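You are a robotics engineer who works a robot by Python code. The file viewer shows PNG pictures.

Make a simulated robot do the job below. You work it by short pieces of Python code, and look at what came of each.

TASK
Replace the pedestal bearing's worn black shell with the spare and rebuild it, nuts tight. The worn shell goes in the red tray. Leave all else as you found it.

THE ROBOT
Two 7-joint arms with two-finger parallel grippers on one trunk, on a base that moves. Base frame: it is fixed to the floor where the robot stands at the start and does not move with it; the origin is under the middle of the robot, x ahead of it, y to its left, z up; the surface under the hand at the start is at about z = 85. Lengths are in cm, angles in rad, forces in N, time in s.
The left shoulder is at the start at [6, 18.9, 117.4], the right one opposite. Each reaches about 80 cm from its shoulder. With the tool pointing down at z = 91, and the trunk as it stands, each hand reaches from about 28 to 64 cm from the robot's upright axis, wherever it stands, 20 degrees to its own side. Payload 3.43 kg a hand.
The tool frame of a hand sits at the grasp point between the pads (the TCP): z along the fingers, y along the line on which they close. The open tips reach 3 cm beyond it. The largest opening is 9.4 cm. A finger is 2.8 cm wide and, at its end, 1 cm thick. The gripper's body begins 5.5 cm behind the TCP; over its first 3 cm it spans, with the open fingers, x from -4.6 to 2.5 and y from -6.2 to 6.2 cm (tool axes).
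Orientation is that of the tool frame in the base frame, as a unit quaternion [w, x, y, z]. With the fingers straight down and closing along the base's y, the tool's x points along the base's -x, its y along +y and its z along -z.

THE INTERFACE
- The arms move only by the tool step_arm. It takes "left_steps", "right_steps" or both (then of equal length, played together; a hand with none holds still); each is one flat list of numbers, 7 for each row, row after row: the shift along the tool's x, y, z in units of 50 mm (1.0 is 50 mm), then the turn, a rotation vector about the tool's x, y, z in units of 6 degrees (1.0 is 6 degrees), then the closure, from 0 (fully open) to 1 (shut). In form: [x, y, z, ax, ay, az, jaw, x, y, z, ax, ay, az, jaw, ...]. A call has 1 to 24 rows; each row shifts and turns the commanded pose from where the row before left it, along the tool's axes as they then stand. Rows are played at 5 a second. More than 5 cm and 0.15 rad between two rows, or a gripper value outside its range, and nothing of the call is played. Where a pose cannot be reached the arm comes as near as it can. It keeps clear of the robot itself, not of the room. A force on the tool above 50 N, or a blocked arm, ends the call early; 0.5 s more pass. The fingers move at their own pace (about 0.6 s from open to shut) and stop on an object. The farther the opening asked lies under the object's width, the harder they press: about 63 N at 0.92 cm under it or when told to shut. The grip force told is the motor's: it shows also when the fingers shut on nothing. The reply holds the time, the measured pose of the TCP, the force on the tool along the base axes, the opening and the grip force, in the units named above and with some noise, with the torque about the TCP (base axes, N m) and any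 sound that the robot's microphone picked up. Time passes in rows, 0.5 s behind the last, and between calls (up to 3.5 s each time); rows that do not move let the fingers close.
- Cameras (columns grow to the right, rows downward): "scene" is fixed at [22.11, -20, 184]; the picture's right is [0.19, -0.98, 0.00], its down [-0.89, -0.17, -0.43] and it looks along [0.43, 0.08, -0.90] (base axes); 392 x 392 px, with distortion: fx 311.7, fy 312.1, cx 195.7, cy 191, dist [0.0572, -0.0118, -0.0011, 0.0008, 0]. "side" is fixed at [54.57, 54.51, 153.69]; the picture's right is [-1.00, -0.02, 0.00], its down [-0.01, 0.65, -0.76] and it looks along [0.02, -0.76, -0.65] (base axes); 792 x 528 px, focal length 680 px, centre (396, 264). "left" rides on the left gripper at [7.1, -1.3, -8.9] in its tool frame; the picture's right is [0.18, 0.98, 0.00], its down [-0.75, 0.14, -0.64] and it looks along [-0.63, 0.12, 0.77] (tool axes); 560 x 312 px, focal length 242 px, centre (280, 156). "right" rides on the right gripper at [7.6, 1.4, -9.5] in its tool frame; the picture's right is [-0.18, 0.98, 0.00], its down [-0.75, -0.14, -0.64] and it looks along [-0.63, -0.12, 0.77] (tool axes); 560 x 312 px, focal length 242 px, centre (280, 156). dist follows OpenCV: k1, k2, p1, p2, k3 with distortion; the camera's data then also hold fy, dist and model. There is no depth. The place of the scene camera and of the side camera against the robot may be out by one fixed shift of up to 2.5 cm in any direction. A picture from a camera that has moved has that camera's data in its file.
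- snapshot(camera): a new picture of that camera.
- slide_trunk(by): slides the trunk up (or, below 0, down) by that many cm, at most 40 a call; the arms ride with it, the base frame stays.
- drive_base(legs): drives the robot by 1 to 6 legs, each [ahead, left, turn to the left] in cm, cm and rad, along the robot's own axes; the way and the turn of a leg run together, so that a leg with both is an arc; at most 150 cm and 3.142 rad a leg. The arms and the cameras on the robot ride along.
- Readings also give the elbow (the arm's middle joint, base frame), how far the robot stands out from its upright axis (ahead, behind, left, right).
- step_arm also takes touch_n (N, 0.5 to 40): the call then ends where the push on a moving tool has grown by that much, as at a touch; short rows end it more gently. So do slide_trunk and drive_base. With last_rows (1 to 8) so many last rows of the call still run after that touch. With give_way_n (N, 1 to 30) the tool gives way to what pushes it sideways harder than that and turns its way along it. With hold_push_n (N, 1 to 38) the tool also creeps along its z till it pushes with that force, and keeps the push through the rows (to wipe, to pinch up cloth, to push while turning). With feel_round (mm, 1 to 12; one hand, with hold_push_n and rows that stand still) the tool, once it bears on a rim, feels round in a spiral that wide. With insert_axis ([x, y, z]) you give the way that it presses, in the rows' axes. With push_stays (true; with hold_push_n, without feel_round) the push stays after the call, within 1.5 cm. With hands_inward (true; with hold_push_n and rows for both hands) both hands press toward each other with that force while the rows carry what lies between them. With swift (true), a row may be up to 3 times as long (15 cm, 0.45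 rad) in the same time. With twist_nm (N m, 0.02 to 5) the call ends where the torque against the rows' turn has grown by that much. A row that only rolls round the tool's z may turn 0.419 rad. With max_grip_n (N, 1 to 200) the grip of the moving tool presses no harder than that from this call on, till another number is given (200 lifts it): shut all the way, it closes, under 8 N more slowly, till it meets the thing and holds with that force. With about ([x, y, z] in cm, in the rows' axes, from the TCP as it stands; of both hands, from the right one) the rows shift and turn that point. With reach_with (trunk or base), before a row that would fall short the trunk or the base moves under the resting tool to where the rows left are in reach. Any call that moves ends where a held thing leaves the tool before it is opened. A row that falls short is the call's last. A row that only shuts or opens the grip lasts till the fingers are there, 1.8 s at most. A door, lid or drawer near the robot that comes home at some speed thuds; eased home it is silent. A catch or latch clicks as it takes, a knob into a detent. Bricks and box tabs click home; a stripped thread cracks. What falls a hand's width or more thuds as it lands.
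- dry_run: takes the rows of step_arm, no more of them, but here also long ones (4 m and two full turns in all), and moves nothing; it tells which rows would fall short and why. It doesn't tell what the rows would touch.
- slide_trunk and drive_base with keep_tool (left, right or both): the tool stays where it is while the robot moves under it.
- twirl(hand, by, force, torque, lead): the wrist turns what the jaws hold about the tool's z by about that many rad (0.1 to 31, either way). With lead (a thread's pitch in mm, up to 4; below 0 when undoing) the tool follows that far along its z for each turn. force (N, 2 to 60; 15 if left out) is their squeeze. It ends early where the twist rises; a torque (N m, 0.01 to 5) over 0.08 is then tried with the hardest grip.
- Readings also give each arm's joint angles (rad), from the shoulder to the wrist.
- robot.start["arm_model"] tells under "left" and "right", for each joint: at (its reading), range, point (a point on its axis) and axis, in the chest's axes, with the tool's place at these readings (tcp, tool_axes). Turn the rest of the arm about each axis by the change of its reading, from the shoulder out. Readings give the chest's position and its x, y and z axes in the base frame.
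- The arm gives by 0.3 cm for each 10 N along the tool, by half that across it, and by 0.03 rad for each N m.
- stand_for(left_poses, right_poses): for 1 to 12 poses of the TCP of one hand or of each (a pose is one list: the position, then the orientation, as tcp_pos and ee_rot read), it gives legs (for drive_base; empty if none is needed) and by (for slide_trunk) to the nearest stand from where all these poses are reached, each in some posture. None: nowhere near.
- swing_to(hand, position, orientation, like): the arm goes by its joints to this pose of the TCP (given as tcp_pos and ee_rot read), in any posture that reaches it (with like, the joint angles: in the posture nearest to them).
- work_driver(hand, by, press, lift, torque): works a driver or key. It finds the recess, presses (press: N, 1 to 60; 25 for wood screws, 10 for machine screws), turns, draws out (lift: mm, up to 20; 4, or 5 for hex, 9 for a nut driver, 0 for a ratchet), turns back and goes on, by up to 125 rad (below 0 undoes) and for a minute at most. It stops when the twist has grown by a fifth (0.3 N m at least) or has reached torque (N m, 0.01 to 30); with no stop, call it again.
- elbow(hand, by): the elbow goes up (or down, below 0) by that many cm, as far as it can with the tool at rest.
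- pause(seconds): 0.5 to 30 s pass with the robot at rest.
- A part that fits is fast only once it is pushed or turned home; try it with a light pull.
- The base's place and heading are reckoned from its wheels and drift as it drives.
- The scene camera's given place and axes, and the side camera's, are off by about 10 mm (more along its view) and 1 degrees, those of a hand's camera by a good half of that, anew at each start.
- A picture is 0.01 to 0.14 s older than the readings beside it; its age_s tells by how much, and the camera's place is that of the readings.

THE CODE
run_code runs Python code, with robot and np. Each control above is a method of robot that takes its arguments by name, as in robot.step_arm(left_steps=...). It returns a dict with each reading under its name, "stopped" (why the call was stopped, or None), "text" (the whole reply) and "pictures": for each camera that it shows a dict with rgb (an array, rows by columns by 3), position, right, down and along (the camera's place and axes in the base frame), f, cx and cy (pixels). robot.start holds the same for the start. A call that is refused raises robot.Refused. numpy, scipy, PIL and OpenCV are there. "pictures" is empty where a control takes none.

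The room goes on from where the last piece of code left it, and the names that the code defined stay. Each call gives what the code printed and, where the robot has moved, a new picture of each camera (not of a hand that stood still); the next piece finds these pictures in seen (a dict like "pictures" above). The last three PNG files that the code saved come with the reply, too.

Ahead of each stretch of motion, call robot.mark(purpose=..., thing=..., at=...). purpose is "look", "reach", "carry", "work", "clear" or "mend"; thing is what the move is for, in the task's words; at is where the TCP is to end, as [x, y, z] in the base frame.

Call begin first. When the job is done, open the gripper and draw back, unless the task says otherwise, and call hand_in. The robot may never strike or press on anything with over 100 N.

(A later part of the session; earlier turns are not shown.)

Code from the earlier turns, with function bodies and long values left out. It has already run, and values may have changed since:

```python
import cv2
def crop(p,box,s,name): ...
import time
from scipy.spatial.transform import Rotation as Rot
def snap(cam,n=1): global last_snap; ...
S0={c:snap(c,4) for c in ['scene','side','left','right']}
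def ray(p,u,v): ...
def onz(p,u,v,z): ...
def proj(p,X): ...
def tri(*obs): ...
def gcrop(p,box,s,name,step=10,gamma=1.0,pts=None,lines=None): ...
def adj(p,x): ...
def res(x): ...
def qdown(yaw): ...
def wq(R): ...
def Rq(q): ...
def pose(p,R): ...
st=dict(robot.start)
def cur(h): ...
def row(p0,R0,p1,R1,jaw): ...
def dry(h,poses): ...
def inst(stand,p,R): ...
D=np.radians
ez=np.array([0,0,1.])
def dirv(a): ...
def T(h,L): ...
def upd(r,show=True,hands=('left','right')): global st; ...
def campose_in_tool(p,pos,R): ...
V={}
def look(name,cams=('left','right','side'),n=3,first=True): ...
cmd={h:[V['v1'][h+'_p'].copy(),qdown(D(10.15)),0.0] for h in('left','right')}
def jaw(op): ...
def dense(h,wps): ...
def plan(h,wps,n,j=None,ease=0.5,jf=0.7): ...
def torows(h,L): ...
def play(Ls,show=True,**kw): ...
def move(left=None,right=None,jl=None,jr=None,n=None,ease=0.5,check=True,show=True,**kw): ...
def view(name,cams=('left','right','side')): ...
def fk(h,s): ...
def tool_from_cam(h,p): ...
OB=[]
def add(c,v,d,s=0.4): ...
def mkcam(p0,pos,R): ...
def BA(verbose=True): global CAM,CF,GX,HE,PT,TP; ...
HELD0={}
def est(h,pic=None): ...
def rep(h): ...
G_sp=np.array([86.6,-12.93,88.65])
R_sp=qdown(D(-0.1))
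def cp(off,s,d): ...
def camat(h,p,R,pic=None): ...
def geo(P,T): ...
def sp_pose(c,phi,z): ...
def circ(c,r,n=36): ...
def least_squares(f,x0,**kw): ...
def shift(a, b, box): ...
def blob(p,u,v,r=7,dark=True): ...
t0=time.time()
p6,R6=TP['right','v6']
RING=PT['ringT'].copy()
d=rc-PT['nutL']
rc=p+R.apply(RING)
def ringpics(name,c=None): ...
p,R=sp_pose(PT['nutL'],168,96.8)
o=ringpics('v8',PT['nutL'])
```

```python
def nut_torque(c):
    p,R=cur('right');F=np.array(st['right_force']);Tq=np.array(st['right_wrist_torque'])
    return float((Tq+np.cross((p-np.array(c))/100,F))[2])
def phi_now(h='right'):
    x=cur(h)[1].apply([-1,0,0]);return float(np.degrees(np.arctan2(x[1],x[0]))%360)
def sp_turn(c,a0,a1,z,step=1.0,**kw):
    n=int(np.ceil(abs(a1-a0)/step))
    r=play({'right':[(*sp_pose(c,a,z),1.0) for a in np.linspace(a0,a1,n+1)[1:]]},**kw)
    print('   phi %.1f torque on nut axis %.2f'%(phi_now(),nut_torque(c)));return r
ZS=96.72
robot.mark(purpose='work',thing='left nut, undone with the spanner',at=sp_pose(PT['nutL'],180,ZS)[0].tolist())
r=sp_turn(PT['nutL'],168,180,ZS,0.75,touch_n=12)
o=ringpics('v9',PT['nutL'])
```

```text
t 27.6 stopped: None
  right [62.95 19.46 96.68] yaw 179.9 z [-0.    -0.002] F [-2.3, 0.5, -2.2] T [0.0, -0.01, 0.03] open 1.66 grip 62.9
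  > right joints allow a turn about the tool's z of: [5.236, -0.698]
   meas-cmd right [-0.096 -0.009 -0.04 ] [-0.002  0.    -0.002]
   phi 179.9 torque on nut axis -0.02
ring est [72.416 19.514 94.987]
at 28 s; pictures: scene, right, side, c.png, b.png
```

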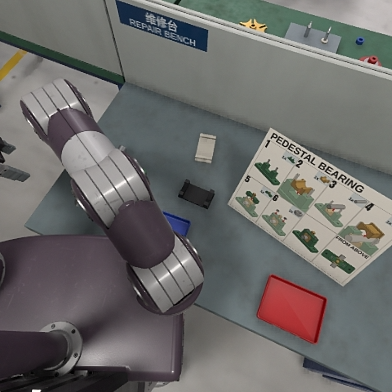

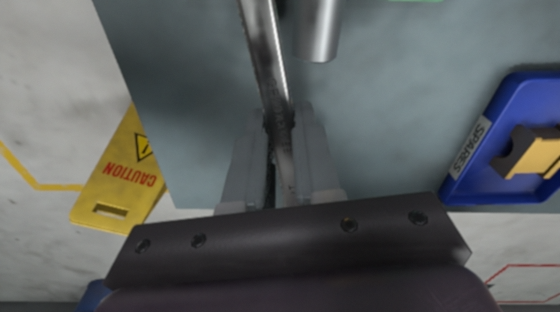

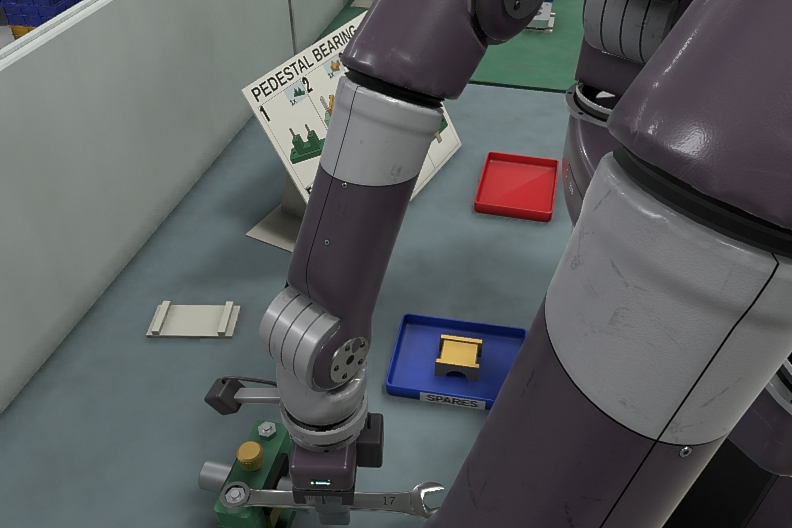

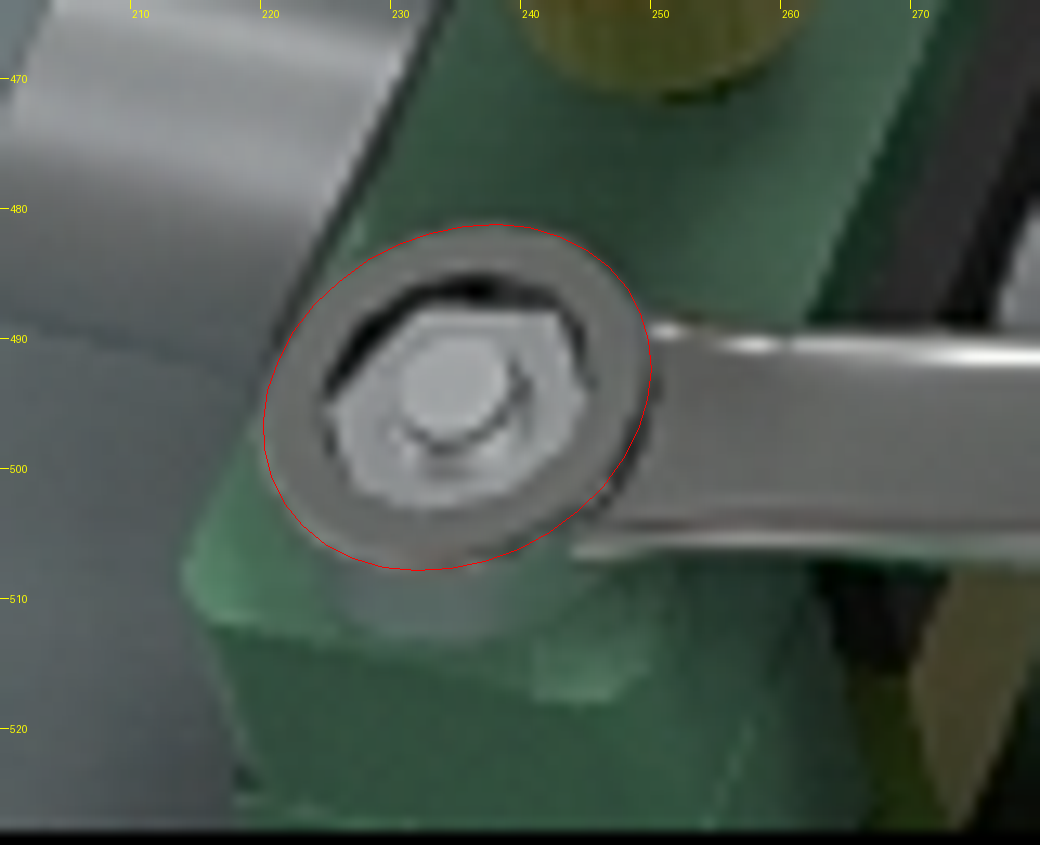

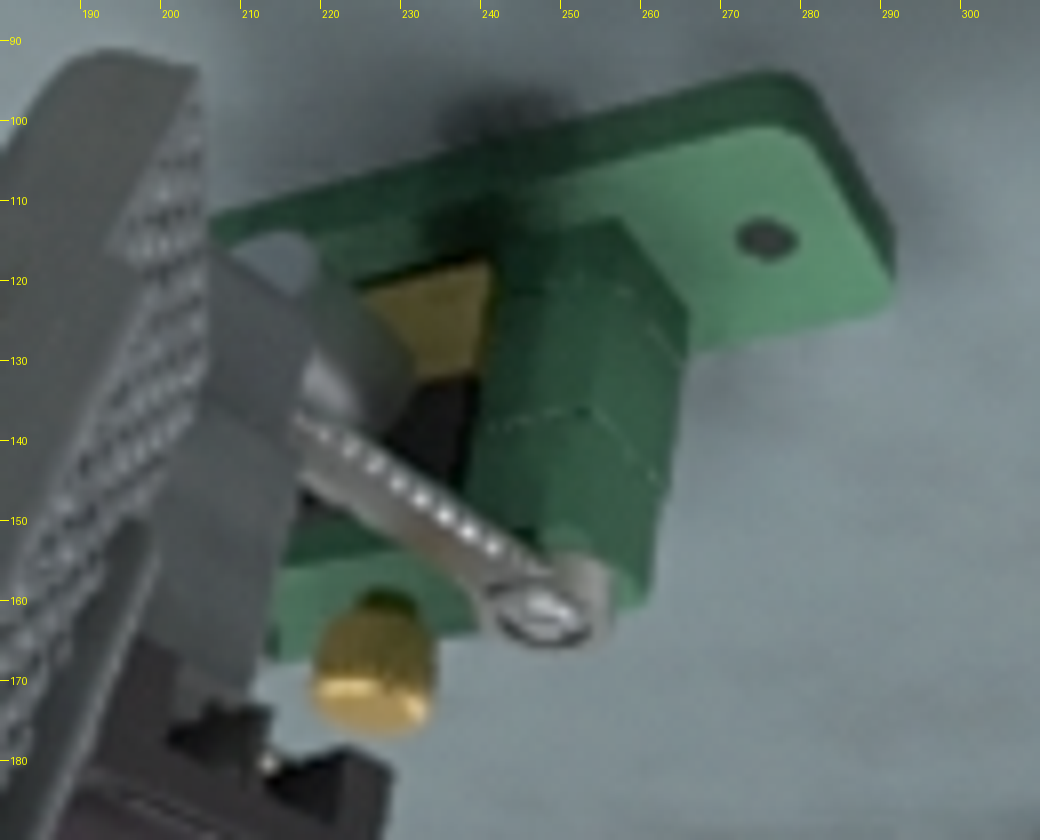

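```python
pR,RR=sp_pose(PT['nutR'],168.2,97.65)
robot.mark(purpose='carry',thing='spanner to the right nut',at=pR.tolist())
cL=PT['nutL'];cR=PT['nutR']
r=move(right=[sp_pose(cL,179,98.0),sp_pose(cL+.05*(cR-cL),178,100),sp_pose((cL+cR)/2,173,100.8),sp_pose(cL+.95*(cR-cL),168.5,100),sp_pose(cR,168.2,98.6),(pR,RR)],n=14,ease=0.8)
rep('right');o=ringpics('v10',cR)
```

```text
t 30.9 stopped: None
  right [61.7  13.95 97.55] yaw 168.5 z [-0.003 -0.008] F [0.1, -0.2, -2.4] T [0.01, -0.01, 0.05] open 1.66 grip 63.0
  > right joints allow a turn about the tool's z of: [5.061, -0.698]
   meas-cmd right [ 0.083  0.197 -0.1  ] [-0.008  0.003  0.006]
  est right [61.693 13.918 97.543] est-cmd [ 0.076  0.165 -0.107] [-0.007  0.002  0.005]
ring est [70.904 12.055 95.859]
at 31 s; pictures: scene, right, side, c.png, b.png
```

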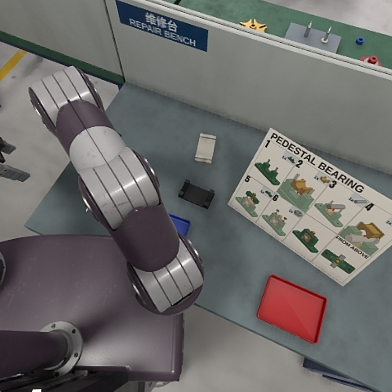

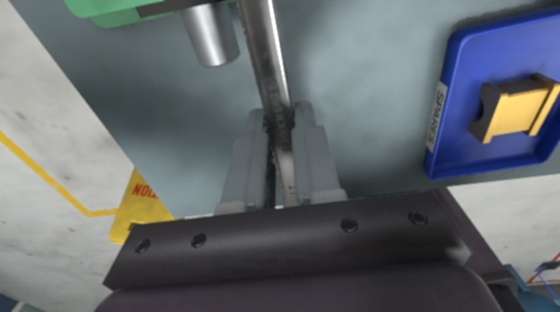

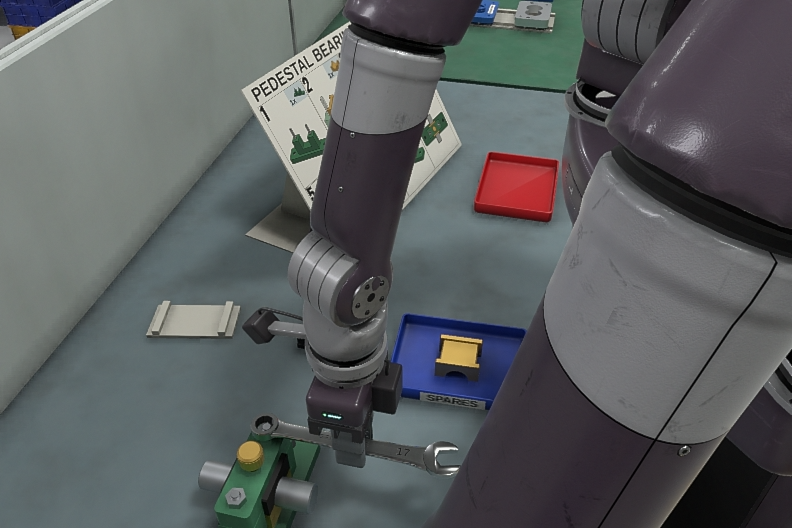

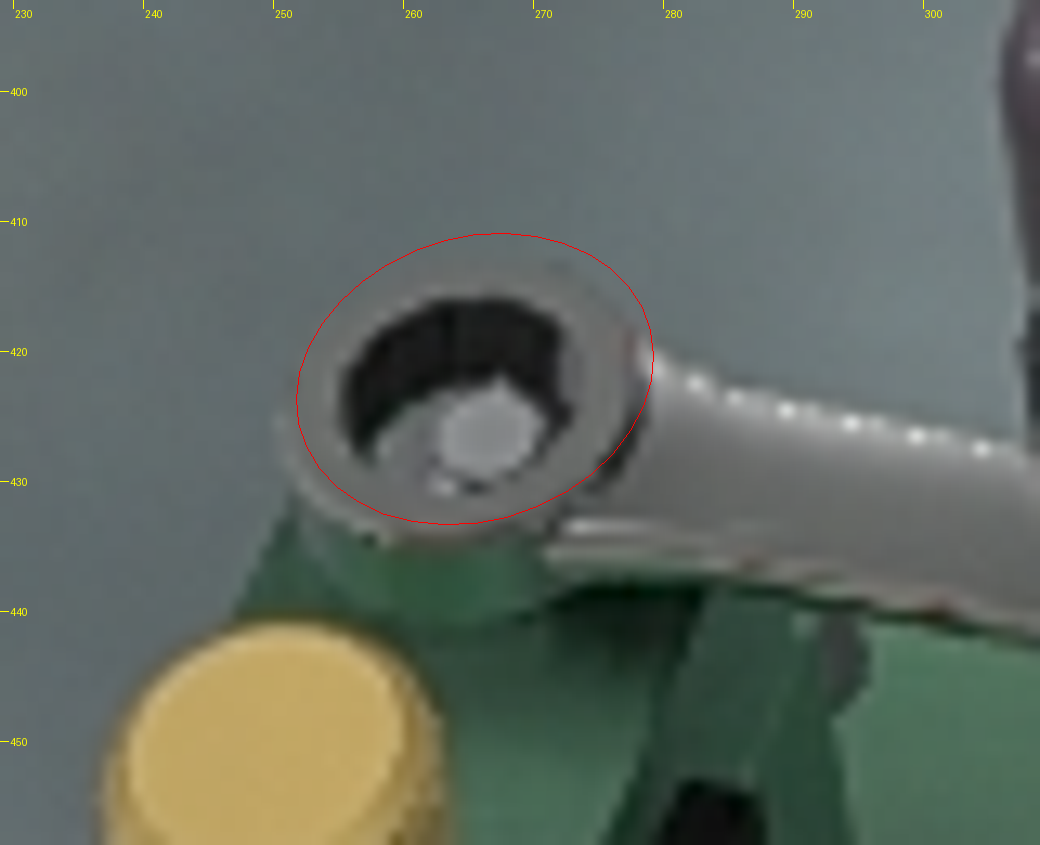

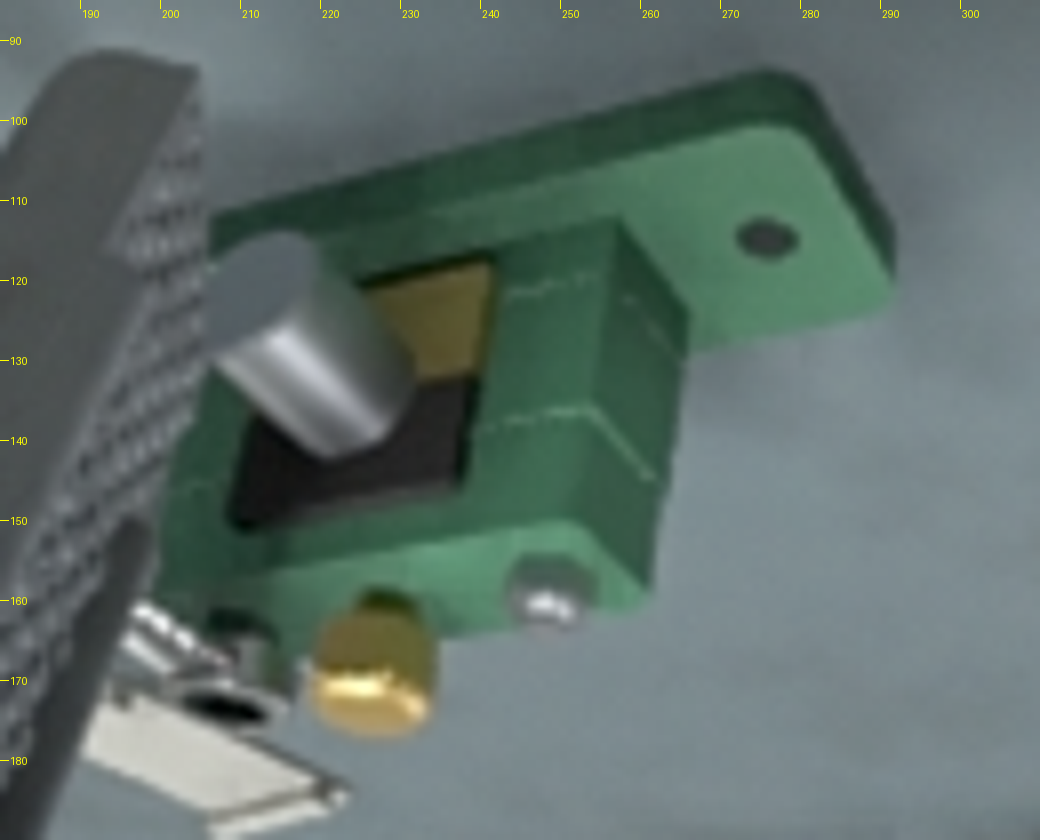

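```python
def sync(h):
    p,R=est(h);cmd[h][0]=p;cmd[h][1]=R
def sync_ring(uv):
    q,Q=est('right');z=(q+Q.apply(RING))[2];rc=onz(CF['side'],*uv,z);print('ring seen',rc)
    cmd['right'][0]=rc-Q.apply(RING);cmd['right'][1]=Q
sync_ring((229+459/13,393+398/13))
robot.mark(purpose='work',thing='spanner onto the right nut',at=sp_pose(cR,168,96.7)[0].tolist())
L=[(*sp_pose(cR,168,z),1.0) for z in[97.55,97.5,97.4,97.3,97.15,97.0,96.85,96.72]]
r=play({'right':L},touch_n=3)
rep('right');o=ringpics('v11',cR)
```

```text
ring seen [70.919 12.048 95.859]
t 32.4 stopped: stopped in row 5 (right hand): the force on the tool changed by as much as was asked; the commanded pose now lies on the row's line, as far along as the tool got
  right [61.7  13.69 97.6 ] yaw 167.6 z [-0.002  0.004] F [0.4, 0.3, -0.2] T [-0.04, -0.13, 0.02] open 1.66 grip 62.7
  > right joints allow a turn about the tool's z of: [5.061, -0.698]
  > stopped in row 5 (right hand): the force on the tool changed by as much as was asked; the commanded pose now lies on the row's line, as far along as the tool got
   meas-cmd right [ 0.076 -0.096  0.88 ] [ 0.004  0.002 -0.007]
  est right [61.601 13.701 97.511] est-cmd [-0.023 -0.084  0.791] [ 0.004  0.001 -0.006]
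ring est [70.784 11.722 95.81 ]
at 32 s; pictures: scene, side, c.png, b.png
```

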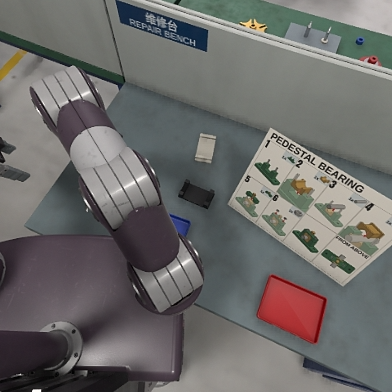

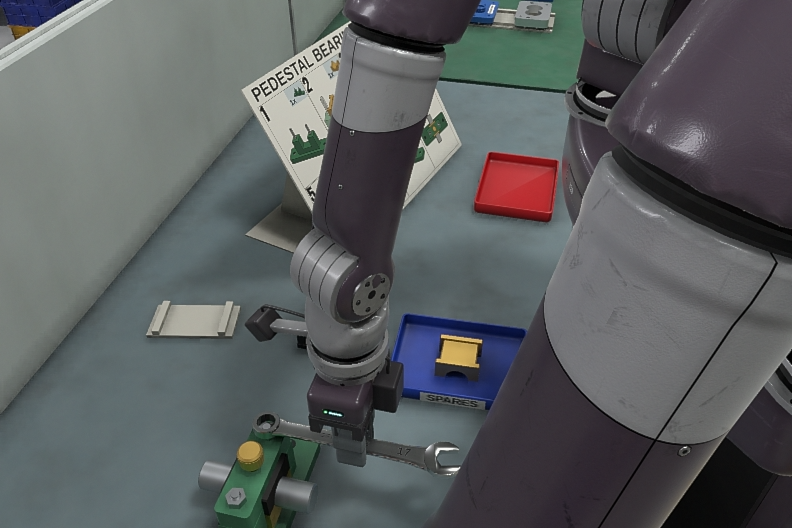

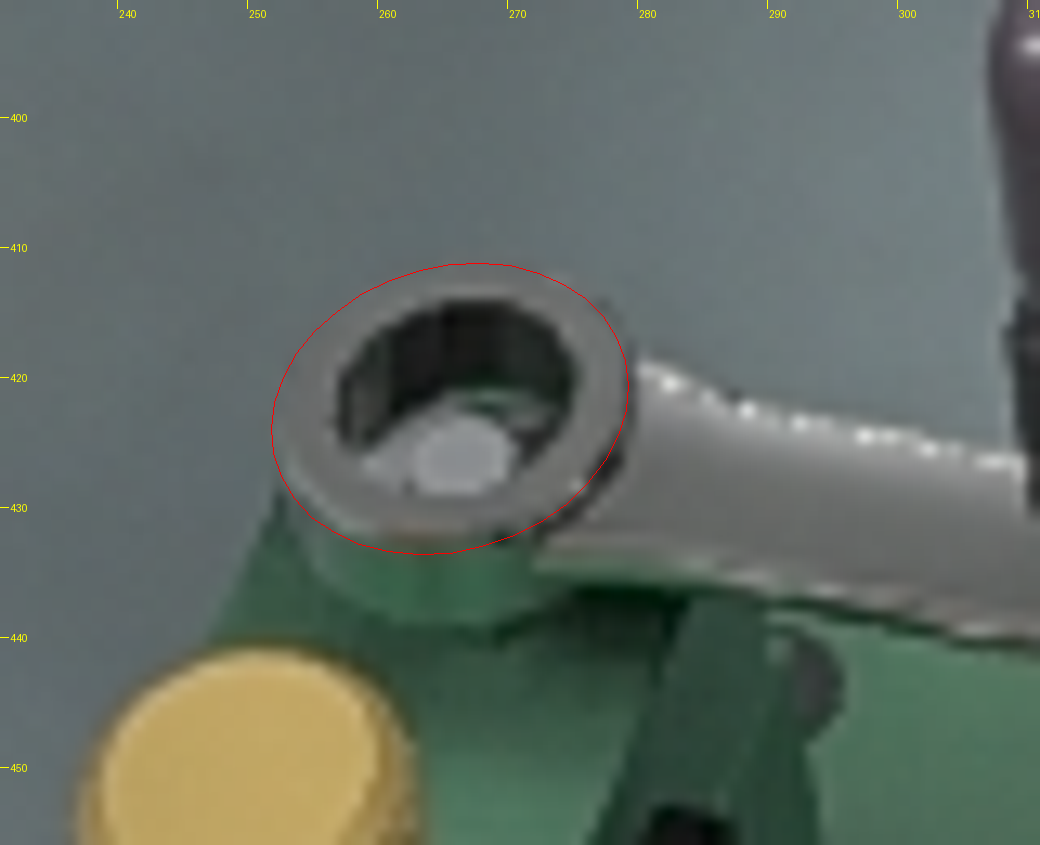

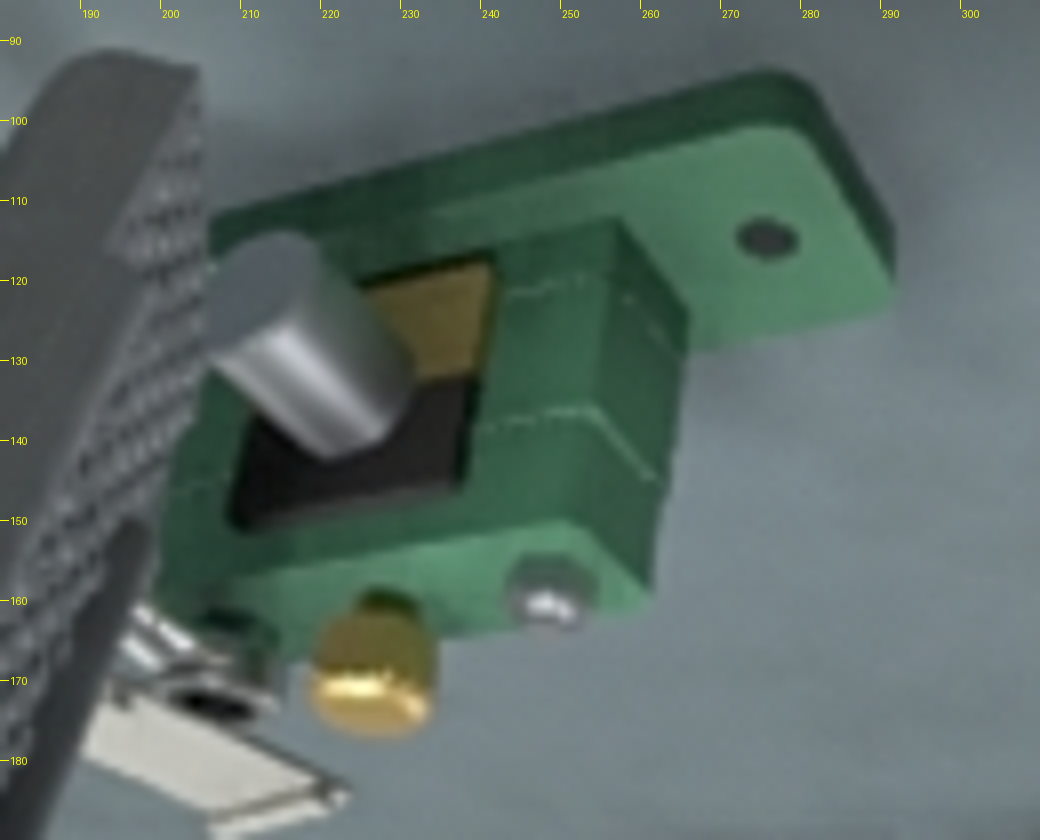

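```python
sync_ring((231+456/13,391+398/13))
p0,R0=cmd['right'][:2];d=cR-(p0+R0.apply(RING));d[2]=0;print(d)
L=[(p0+d*f+[0,0,dz],R0,1.0) for f,dz in[(.5,0),(.9,0),(.9,-.05),(.9,-.12),(.9,-.25),(.9,-.4),(.9,-.6),(.9,-.8)]]
r=play({'right':L},touch_n=3.5)
rep('right');o=ringpics('v12',cR)
```

```text
ring seen [70.796 11.762 95.81 ]
[0.024 0.089 0.   ]
t 34.4 stopped: None
  right [61.59 13.68 96.8 ] yaw 167.8 z [0.002 0.004] F [1.4, 1.4, -0.7] T [-0.01, -0.18, 0.2] open 1.66 grip 62.8
  > right joints allow a turn about the tool's z of: [5.061, -0.698]
   meas-cmd right [-0.045 -0.142  0.089] [-0.    -0.004  0.003]
  est right [61.642 13.787 96.77 ] est-cmd [ 0.007 -0.034  0.059] [ 0.    -0.003  0.003]
ring est [70.836 11.837 95.093]
at 34 s; pictures: scene, right, side, c.png, b.png
```

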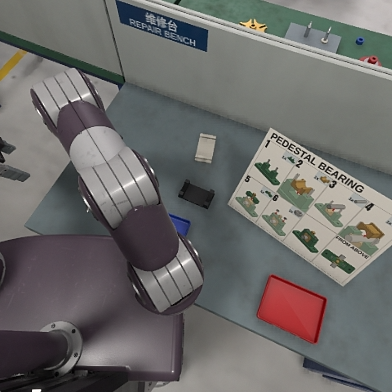

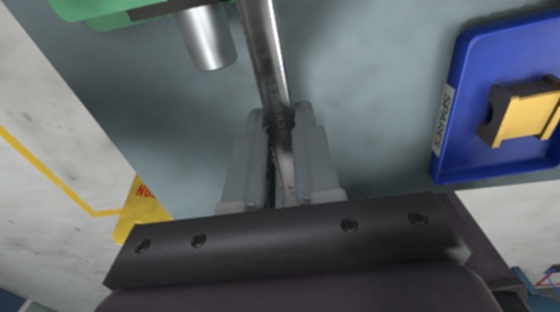

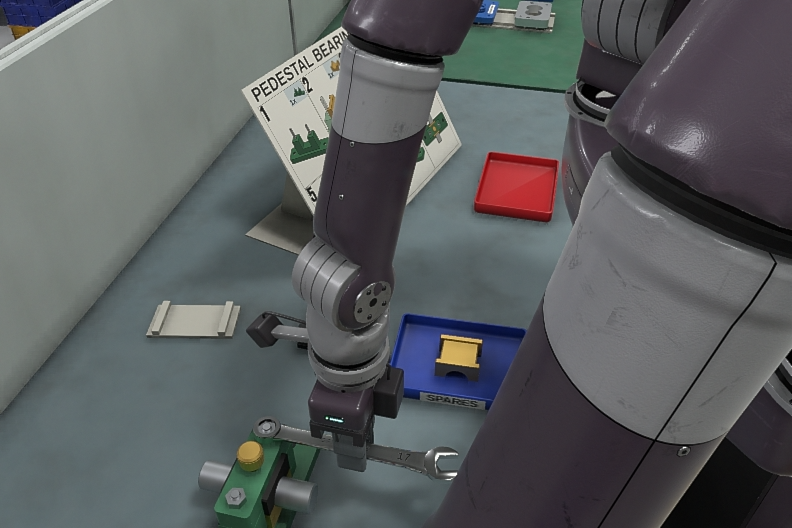

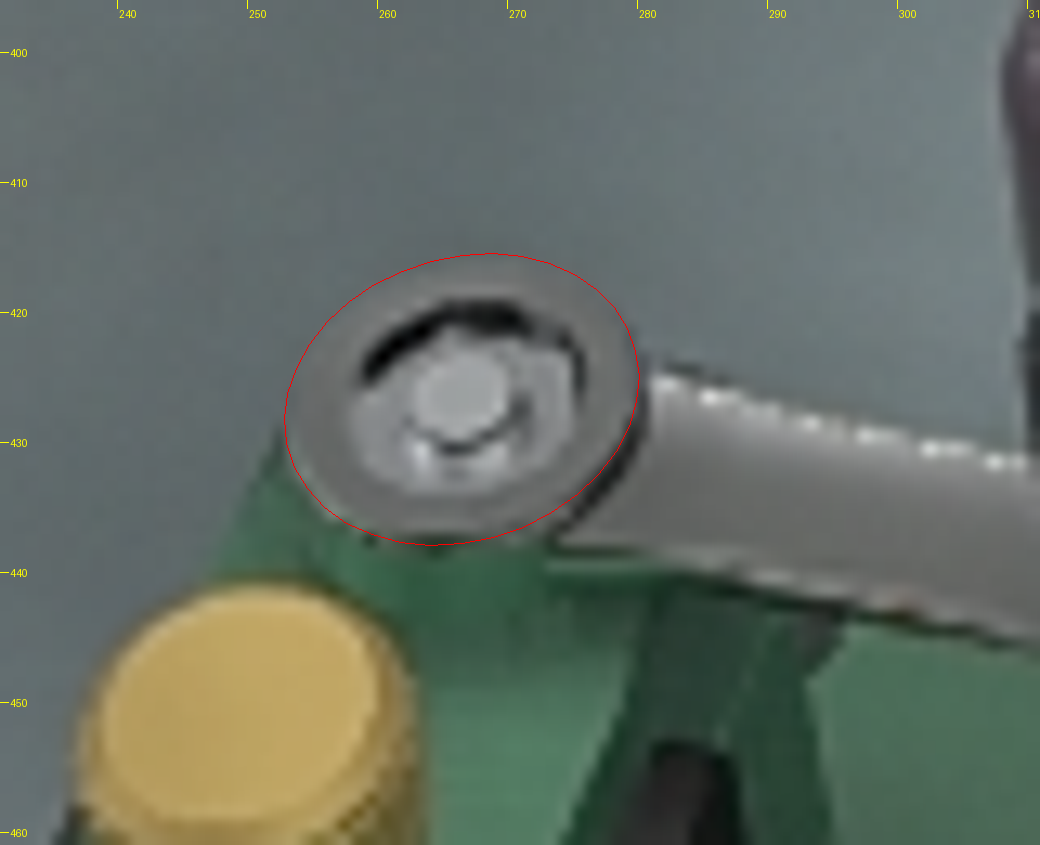

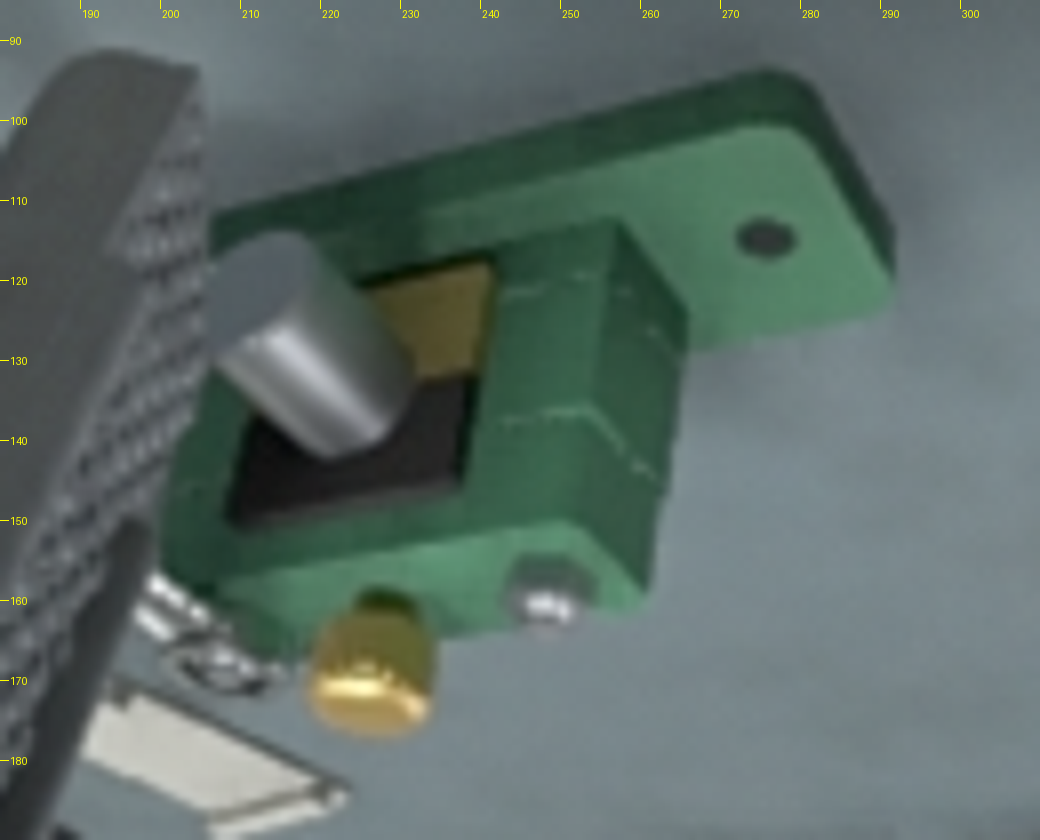

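```python
robot.mark(purpose='work',thing='right nut, undone with the spanner',at=sp_pose(cR,180,ZS)[0].tolist())
def rot_about(c,da):
    Z=Rot.from_euler('z',D(da));p,R=cmd['right'][:2];c=np.array(c);return c+Z.apply(p-c),Z*R
tot=0;pk=0
while tot<12:
    r=play({'right':[(*rot_about(cR,.5),1.0),(*rot_about(cR,1.0),1.0)]},show=False);tot+=1
    t=nut_torque(cR);print(tot,'%.1f'%phi_now(),st['right_force'],st['right_wrist_torque'],'%.2f'%t,r['stopped'],[l for l in r['text'].split('\n') if 'sound' in l or 'heard' in l])
    pk=min(pk,t)
    if t<-3 or (pk<-.25 and t>-.08):break
if t>-.1 and tot<12:
    r=play({'right':[(*rot_about(cR,(12-tot)*f),1.0) for f in(.5,1)]});print(nut_torque(cR))
o=ringpics('v13',cR)
```

```text
1 169.2 [-0.1, 3.0, -0.8] [-0.02, -0.11, 0.11] -0.17 None []
2 169.7 [0.8, 1.9, -0.5] [-0.19, -0.15, 0.02] -0.17 None []
3 170.8 [-0.1, 1.4, 1.8] [-0.04, -0.25, 0.03] -0.10 None []
4 171.5 [1.5, 2.1, 0.6] [-0.08, -0.21, 0.07] -0.14 None []
5 172.8 [1.1, 1.9, 0.2] [-0.25, -0.25, -0.01] -0.20 None []
6 173.5 [1.6, 2.0, -1.7] [-0.04, 0.03, 0.12] -0.09 None []
7 174.8 [3.4, 1.5, 0.3] [-0.09, -0.09, 0.05] -0.13 None []
8 175.6 [1.4, 1.4, 0.2] [-0.01, -0.09, 0.07] -0.07 None []
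9 176.6 [2.6, 0.0, -3.3] [0.0, 0.05, -0.01] -0.03 None []
10 177.6 [0.7, 2.3, -0.3] [-0.12, -0.03, 0.05] -0.17 None []
11 178.3 [4.2, 1.6, 0.9] [-0.06, -0.25, 0.03] -0.13 None []
12 179.9 [1.4, 1.4, -0.4] [-0.02, -0.08, 0.12] -0.01 None []
ring est [70.806 11.89  95.142]
at 42 s; pictures: scene, right, side, c.png, b.png
```

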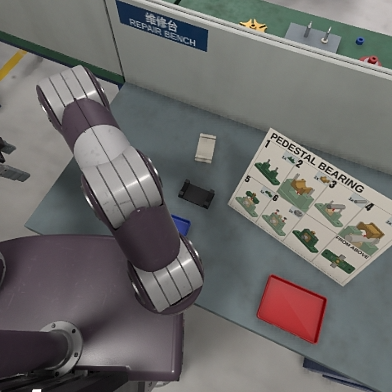

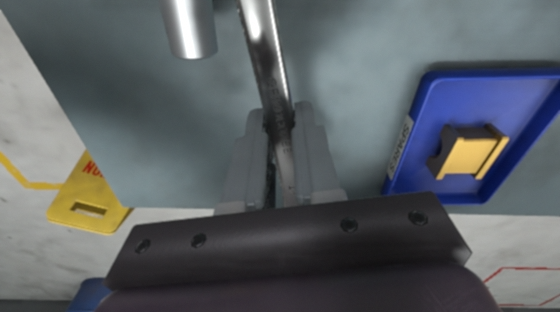

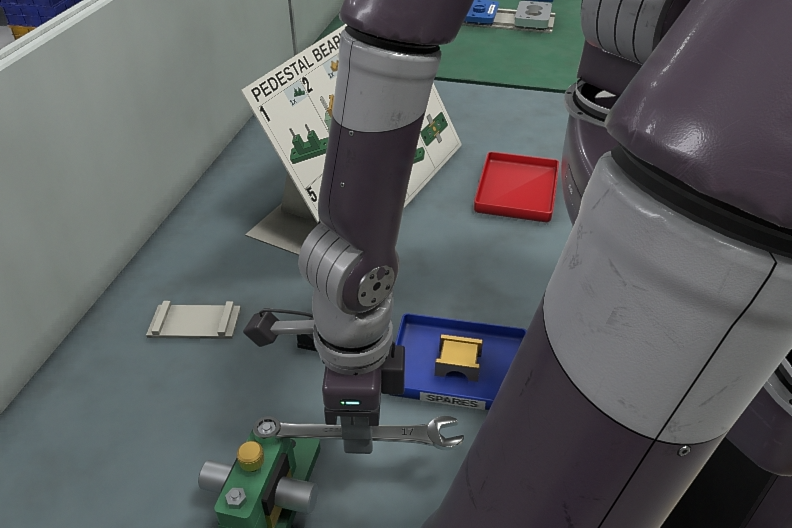

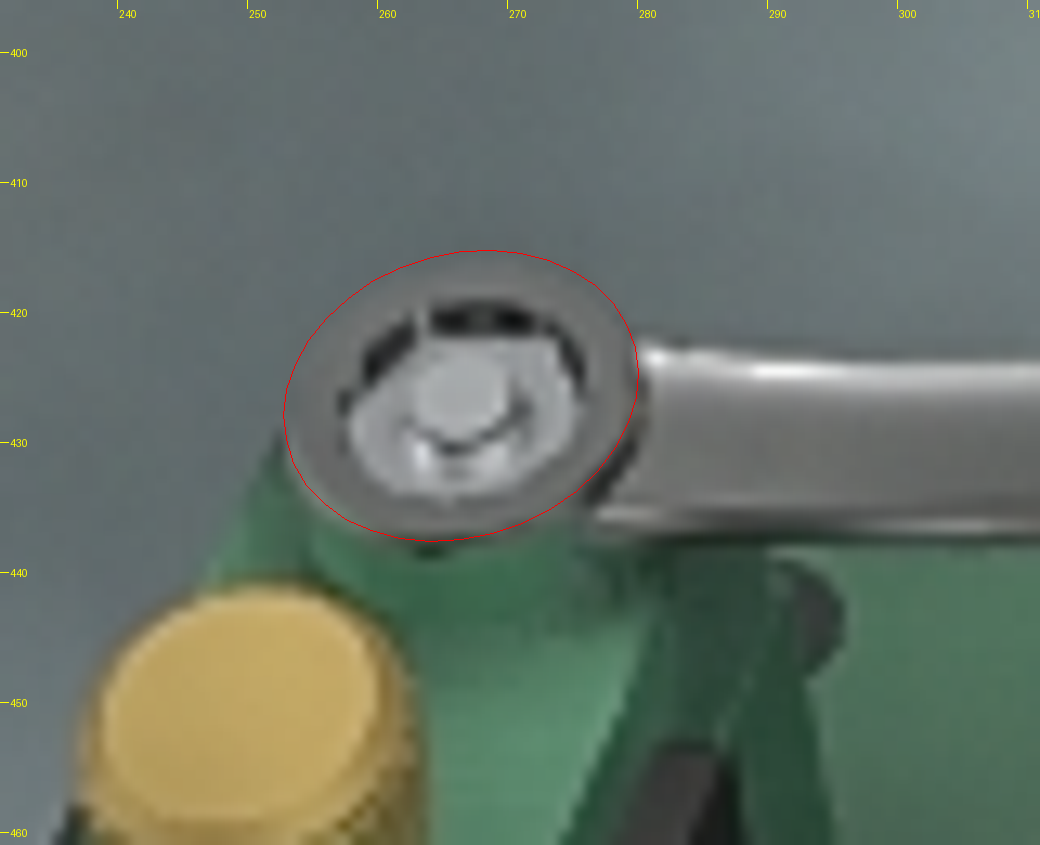

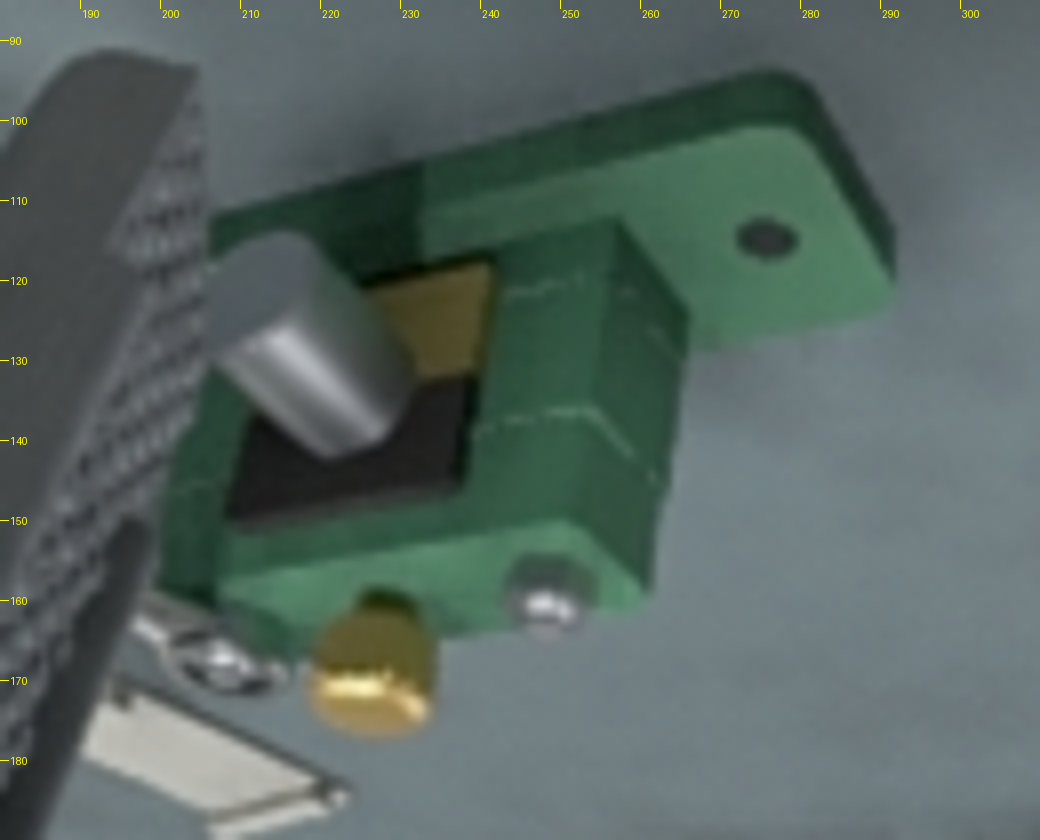

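```python
def toolray(h,u,v):return ray(mkcam(S0[h],HE[h][0],HE[h][1]),u,v)
def onplane(h,u,v,ax,val):
    o,d=toolray(h,u,v);return o+d*(val-o[ax])/d[ax]
for x in(1.37,1.1):
    print([onplane('right',u,v,0,x) for u,v in[(324.3,125.8),(315,124.3),(294.5,127.5),(311,104),(327.5,148),(334,170),(339,189)]])
o=V['v5'];gcrop(o['side'],(275,325,350,395),14,'a.png',gamma=.6)
p,R=TP['right','v5']
cu=PT['cup']
gcrop(S0['side'],(225,430,285,485),16,'b.png',lines=[proj(CF['side'],circ(cu,1.0)),proj(CF['side'],circ(cu-.3*ez,1.25)),proj(CF['side'],circ(cu-1.75*ez,1.1))])
gcrop(V['v2']['left'],(200,145,265,185),16,'c.png',lines=[proj(CAM['left','v2'],c_) for c_ in(circ(cu,1.0),circ(cu-.3*ez,1.25),circ(cu-1.75*ez,1.1),circ(PT['nutL']-.8*ez,.95))])
def hexfit(p,c,rad=0.98,free=False,g0=None):
    from scipy.ndimage import map_coordinates as mc
    a=np.asarray(p['rgb']).astype(float);g=cv2.GaussianBlur(a[:,:,0],(0,0),0.5)
    def score(th,dx=0,dy=0):
        out=0;t=np.linspace(-.4,.4,7)*rad;Xi=[];Xo=[]
        for k in range(6):
            n=dirv(th+30+60*k);l=np.array([-n[1],n[0],0]);m=c+[dx,dy,0]+n*rad*.866+t[:,None]*l
            Xi.append(m-.06*n);Xo.append(m+.06*n)
        f=lambda X:mc(g,(proj(p,np.concatenate(X))-.5)[:,::-1].T,order=1)
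        return (f(Xi)-f(Xo)).mean()
    from scipy.optimize import minimize
    rg=np.arange(-.3,.31,.1) if free else [0]
    b=max(((score(t,dx,dy),t,dx,dy) for t in np.arange(-30,30,5) for dx in rg for dy in rg))
    s=minimize(lambda x:-score(x[0]*50,x[1],x[2]),[b[1]/50,b[2],b[3]],method='Nelder-Mead',options={'initial_simplex':np.array([b[1]/50,b[2],b[3]])+np.r_[np.zeros((1,3)),np.eye(3)*.04]})
    return round(s.x[0]*50,1),c+[s.x[1],s.x[2],0],round(-s.fun,1)
print(hexfit(S0['side'],cL),hexfit(S0['side'],cR),hexfit(CAM['right','v5'],cR))
print(hexfit(dict(CF['side'],rgb=S0['side']['rgb']),cL),hexfit(dict(CF['side'],rgb=S0['side']['rgb']),cR))
print(hexfit(dict(CF['side'],rgb=V['v13']['side']['rgb']),cL))
```

```text
[array([1.37 , 2.311, 0.164]), array([1.37 , 1.878, 0.425]), array([1.37, 0.83, 0.42]), array([1.37 , 1.88 , 2.577]), array([ 1.37 ,  2.212, -1.597]), array([ 1.37 ,  2.259, -3.018]), array([ 1.37 ,  2.272, -4.025])]
[array([1.1  , 2.348, 0.565]), array([1.1  , 1.898, 0.836]), array([1.1  , 0.808, 0.832]), array([1.1  , 1.899, 3.074]), array([ 1.1  ,  2.244, -1.266]), array([ 1.1  ,  2.294, -2.742]), array([ 1.1  ,  2.307, -3.789])]
(np.float64(-15.5), array([72.467, 19.554, 94.72 ]), np.float64(-2.3)) (np.float64(23.1), array([71.21 , 12.112, 94.721]), np.float64(2.7)) (np.float64(-12.0), array([70.826, 11.891, 94.721]), np.float64(41.1))
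(np.float64(-12.0), array([72.444, 19.519, 94.72 ]), np.float64(50.9)) (np.float64(-13.0), array([70.808, 11.887, 94.721]), np.float64(45.1))
(np.float64(-2.9), array([72.451, 19.521, 94.72 ]), np.float64(43.0))
at 42 s; pictures: a.png, b.png, c.png
```

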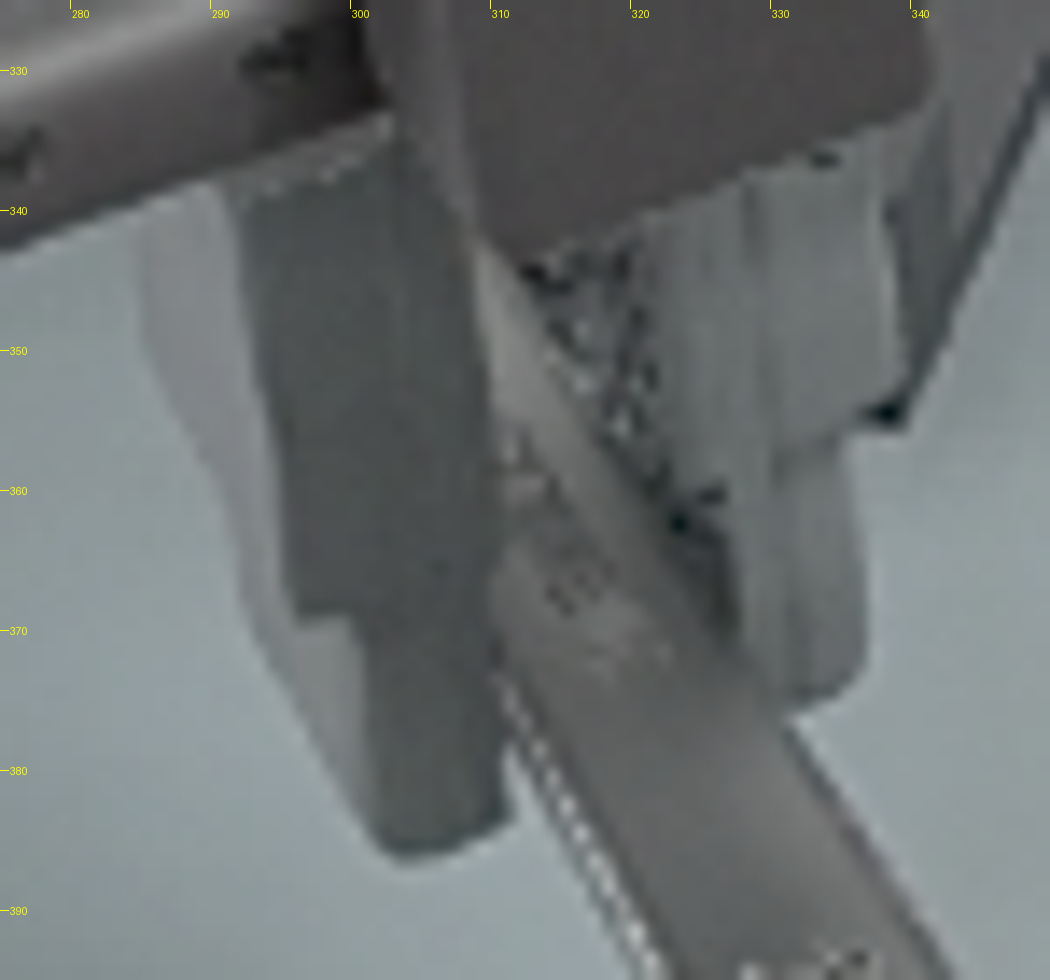

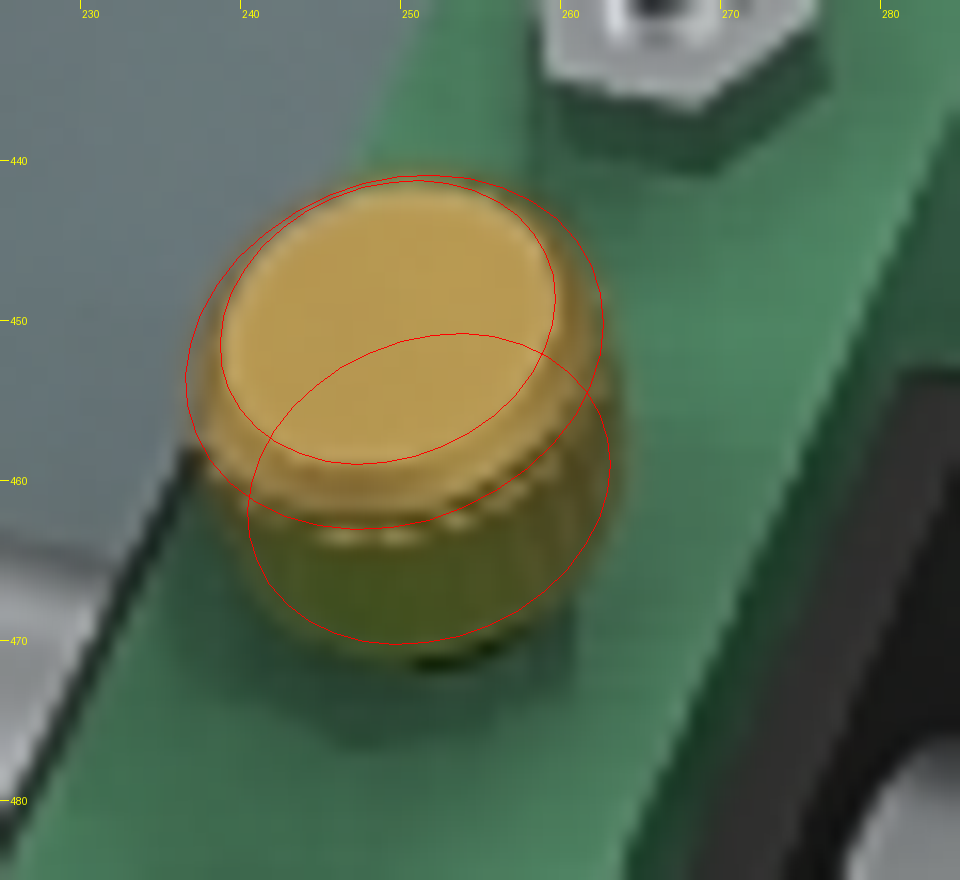

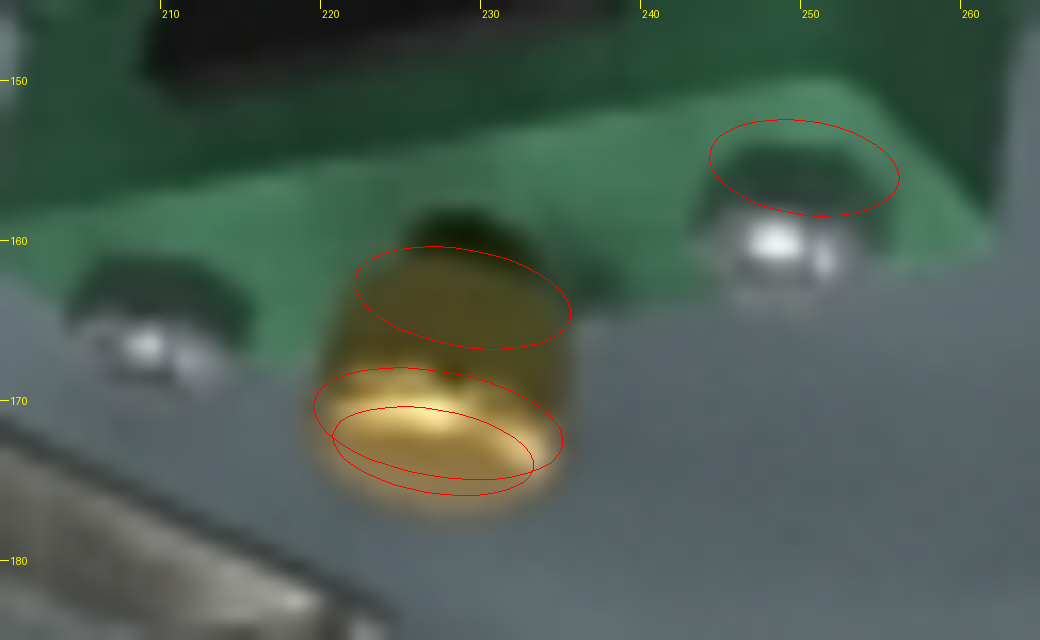

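```python
cL=np.array([72.448,19.515,94.72]);cR=np.array([70.818,11.88,94.72]);Bc=(cL+cR)/2;lb=(cL-cR)/np.linalg.norm(cL-cR);nb=np.array([lb[1],-lb[0],0]);BY=float(np.degrees(np.arctan2(nb[1],nb[0])));print(Bc,BY)
def atz(p,z):return np.array([p[0],p[1],z],float)
robot.mark(purpose='carry',thing='spanner back to its rest',at=G_sp.tolist())
p0,R0=cmd['right'][:2]
Lr=[(p0+[0,0,.4],R0,1.0),(p0+[0,0,1.2],R0,1.0)]
keep=cmd['right'];cmd['right']=list(Lr[-1])
Lr+=plan('right',[(p0+[.1,-.3,4],R0),([65,5,102],qdown(D(130))),([79,-8,99],qdown(D(35))),(atz(G_sp,92),R_sp),(atz(G_sp,89.6),R_sp)],34,ease=0.3)
cmd['right']=keep
sync('left')
Ll=[tuple(cmd['left'])]*20+plan('left',[(atz(cL,104)+[-2,2,0],qdown(D(-8))),(atz(cL,100.3),qdown(D(-3)))],16,j=jaw(2.7),ease=0.8)
print(robot.dry_run(left_steps=torows('left',Ll[1::2]),right_steps=torows('right',Lr[1::2]))['text'])
print(np.linalg.norm(np.array(torows('right',Lr)).reshape(-1,7)[:,3:6],axis=1).max()*D(6))
```

```text
[71.633 15.698 94.72 ] -12.051188099378274
every row is in reach
0.1265381328014013
at 42 s; pictures: scene, side
```

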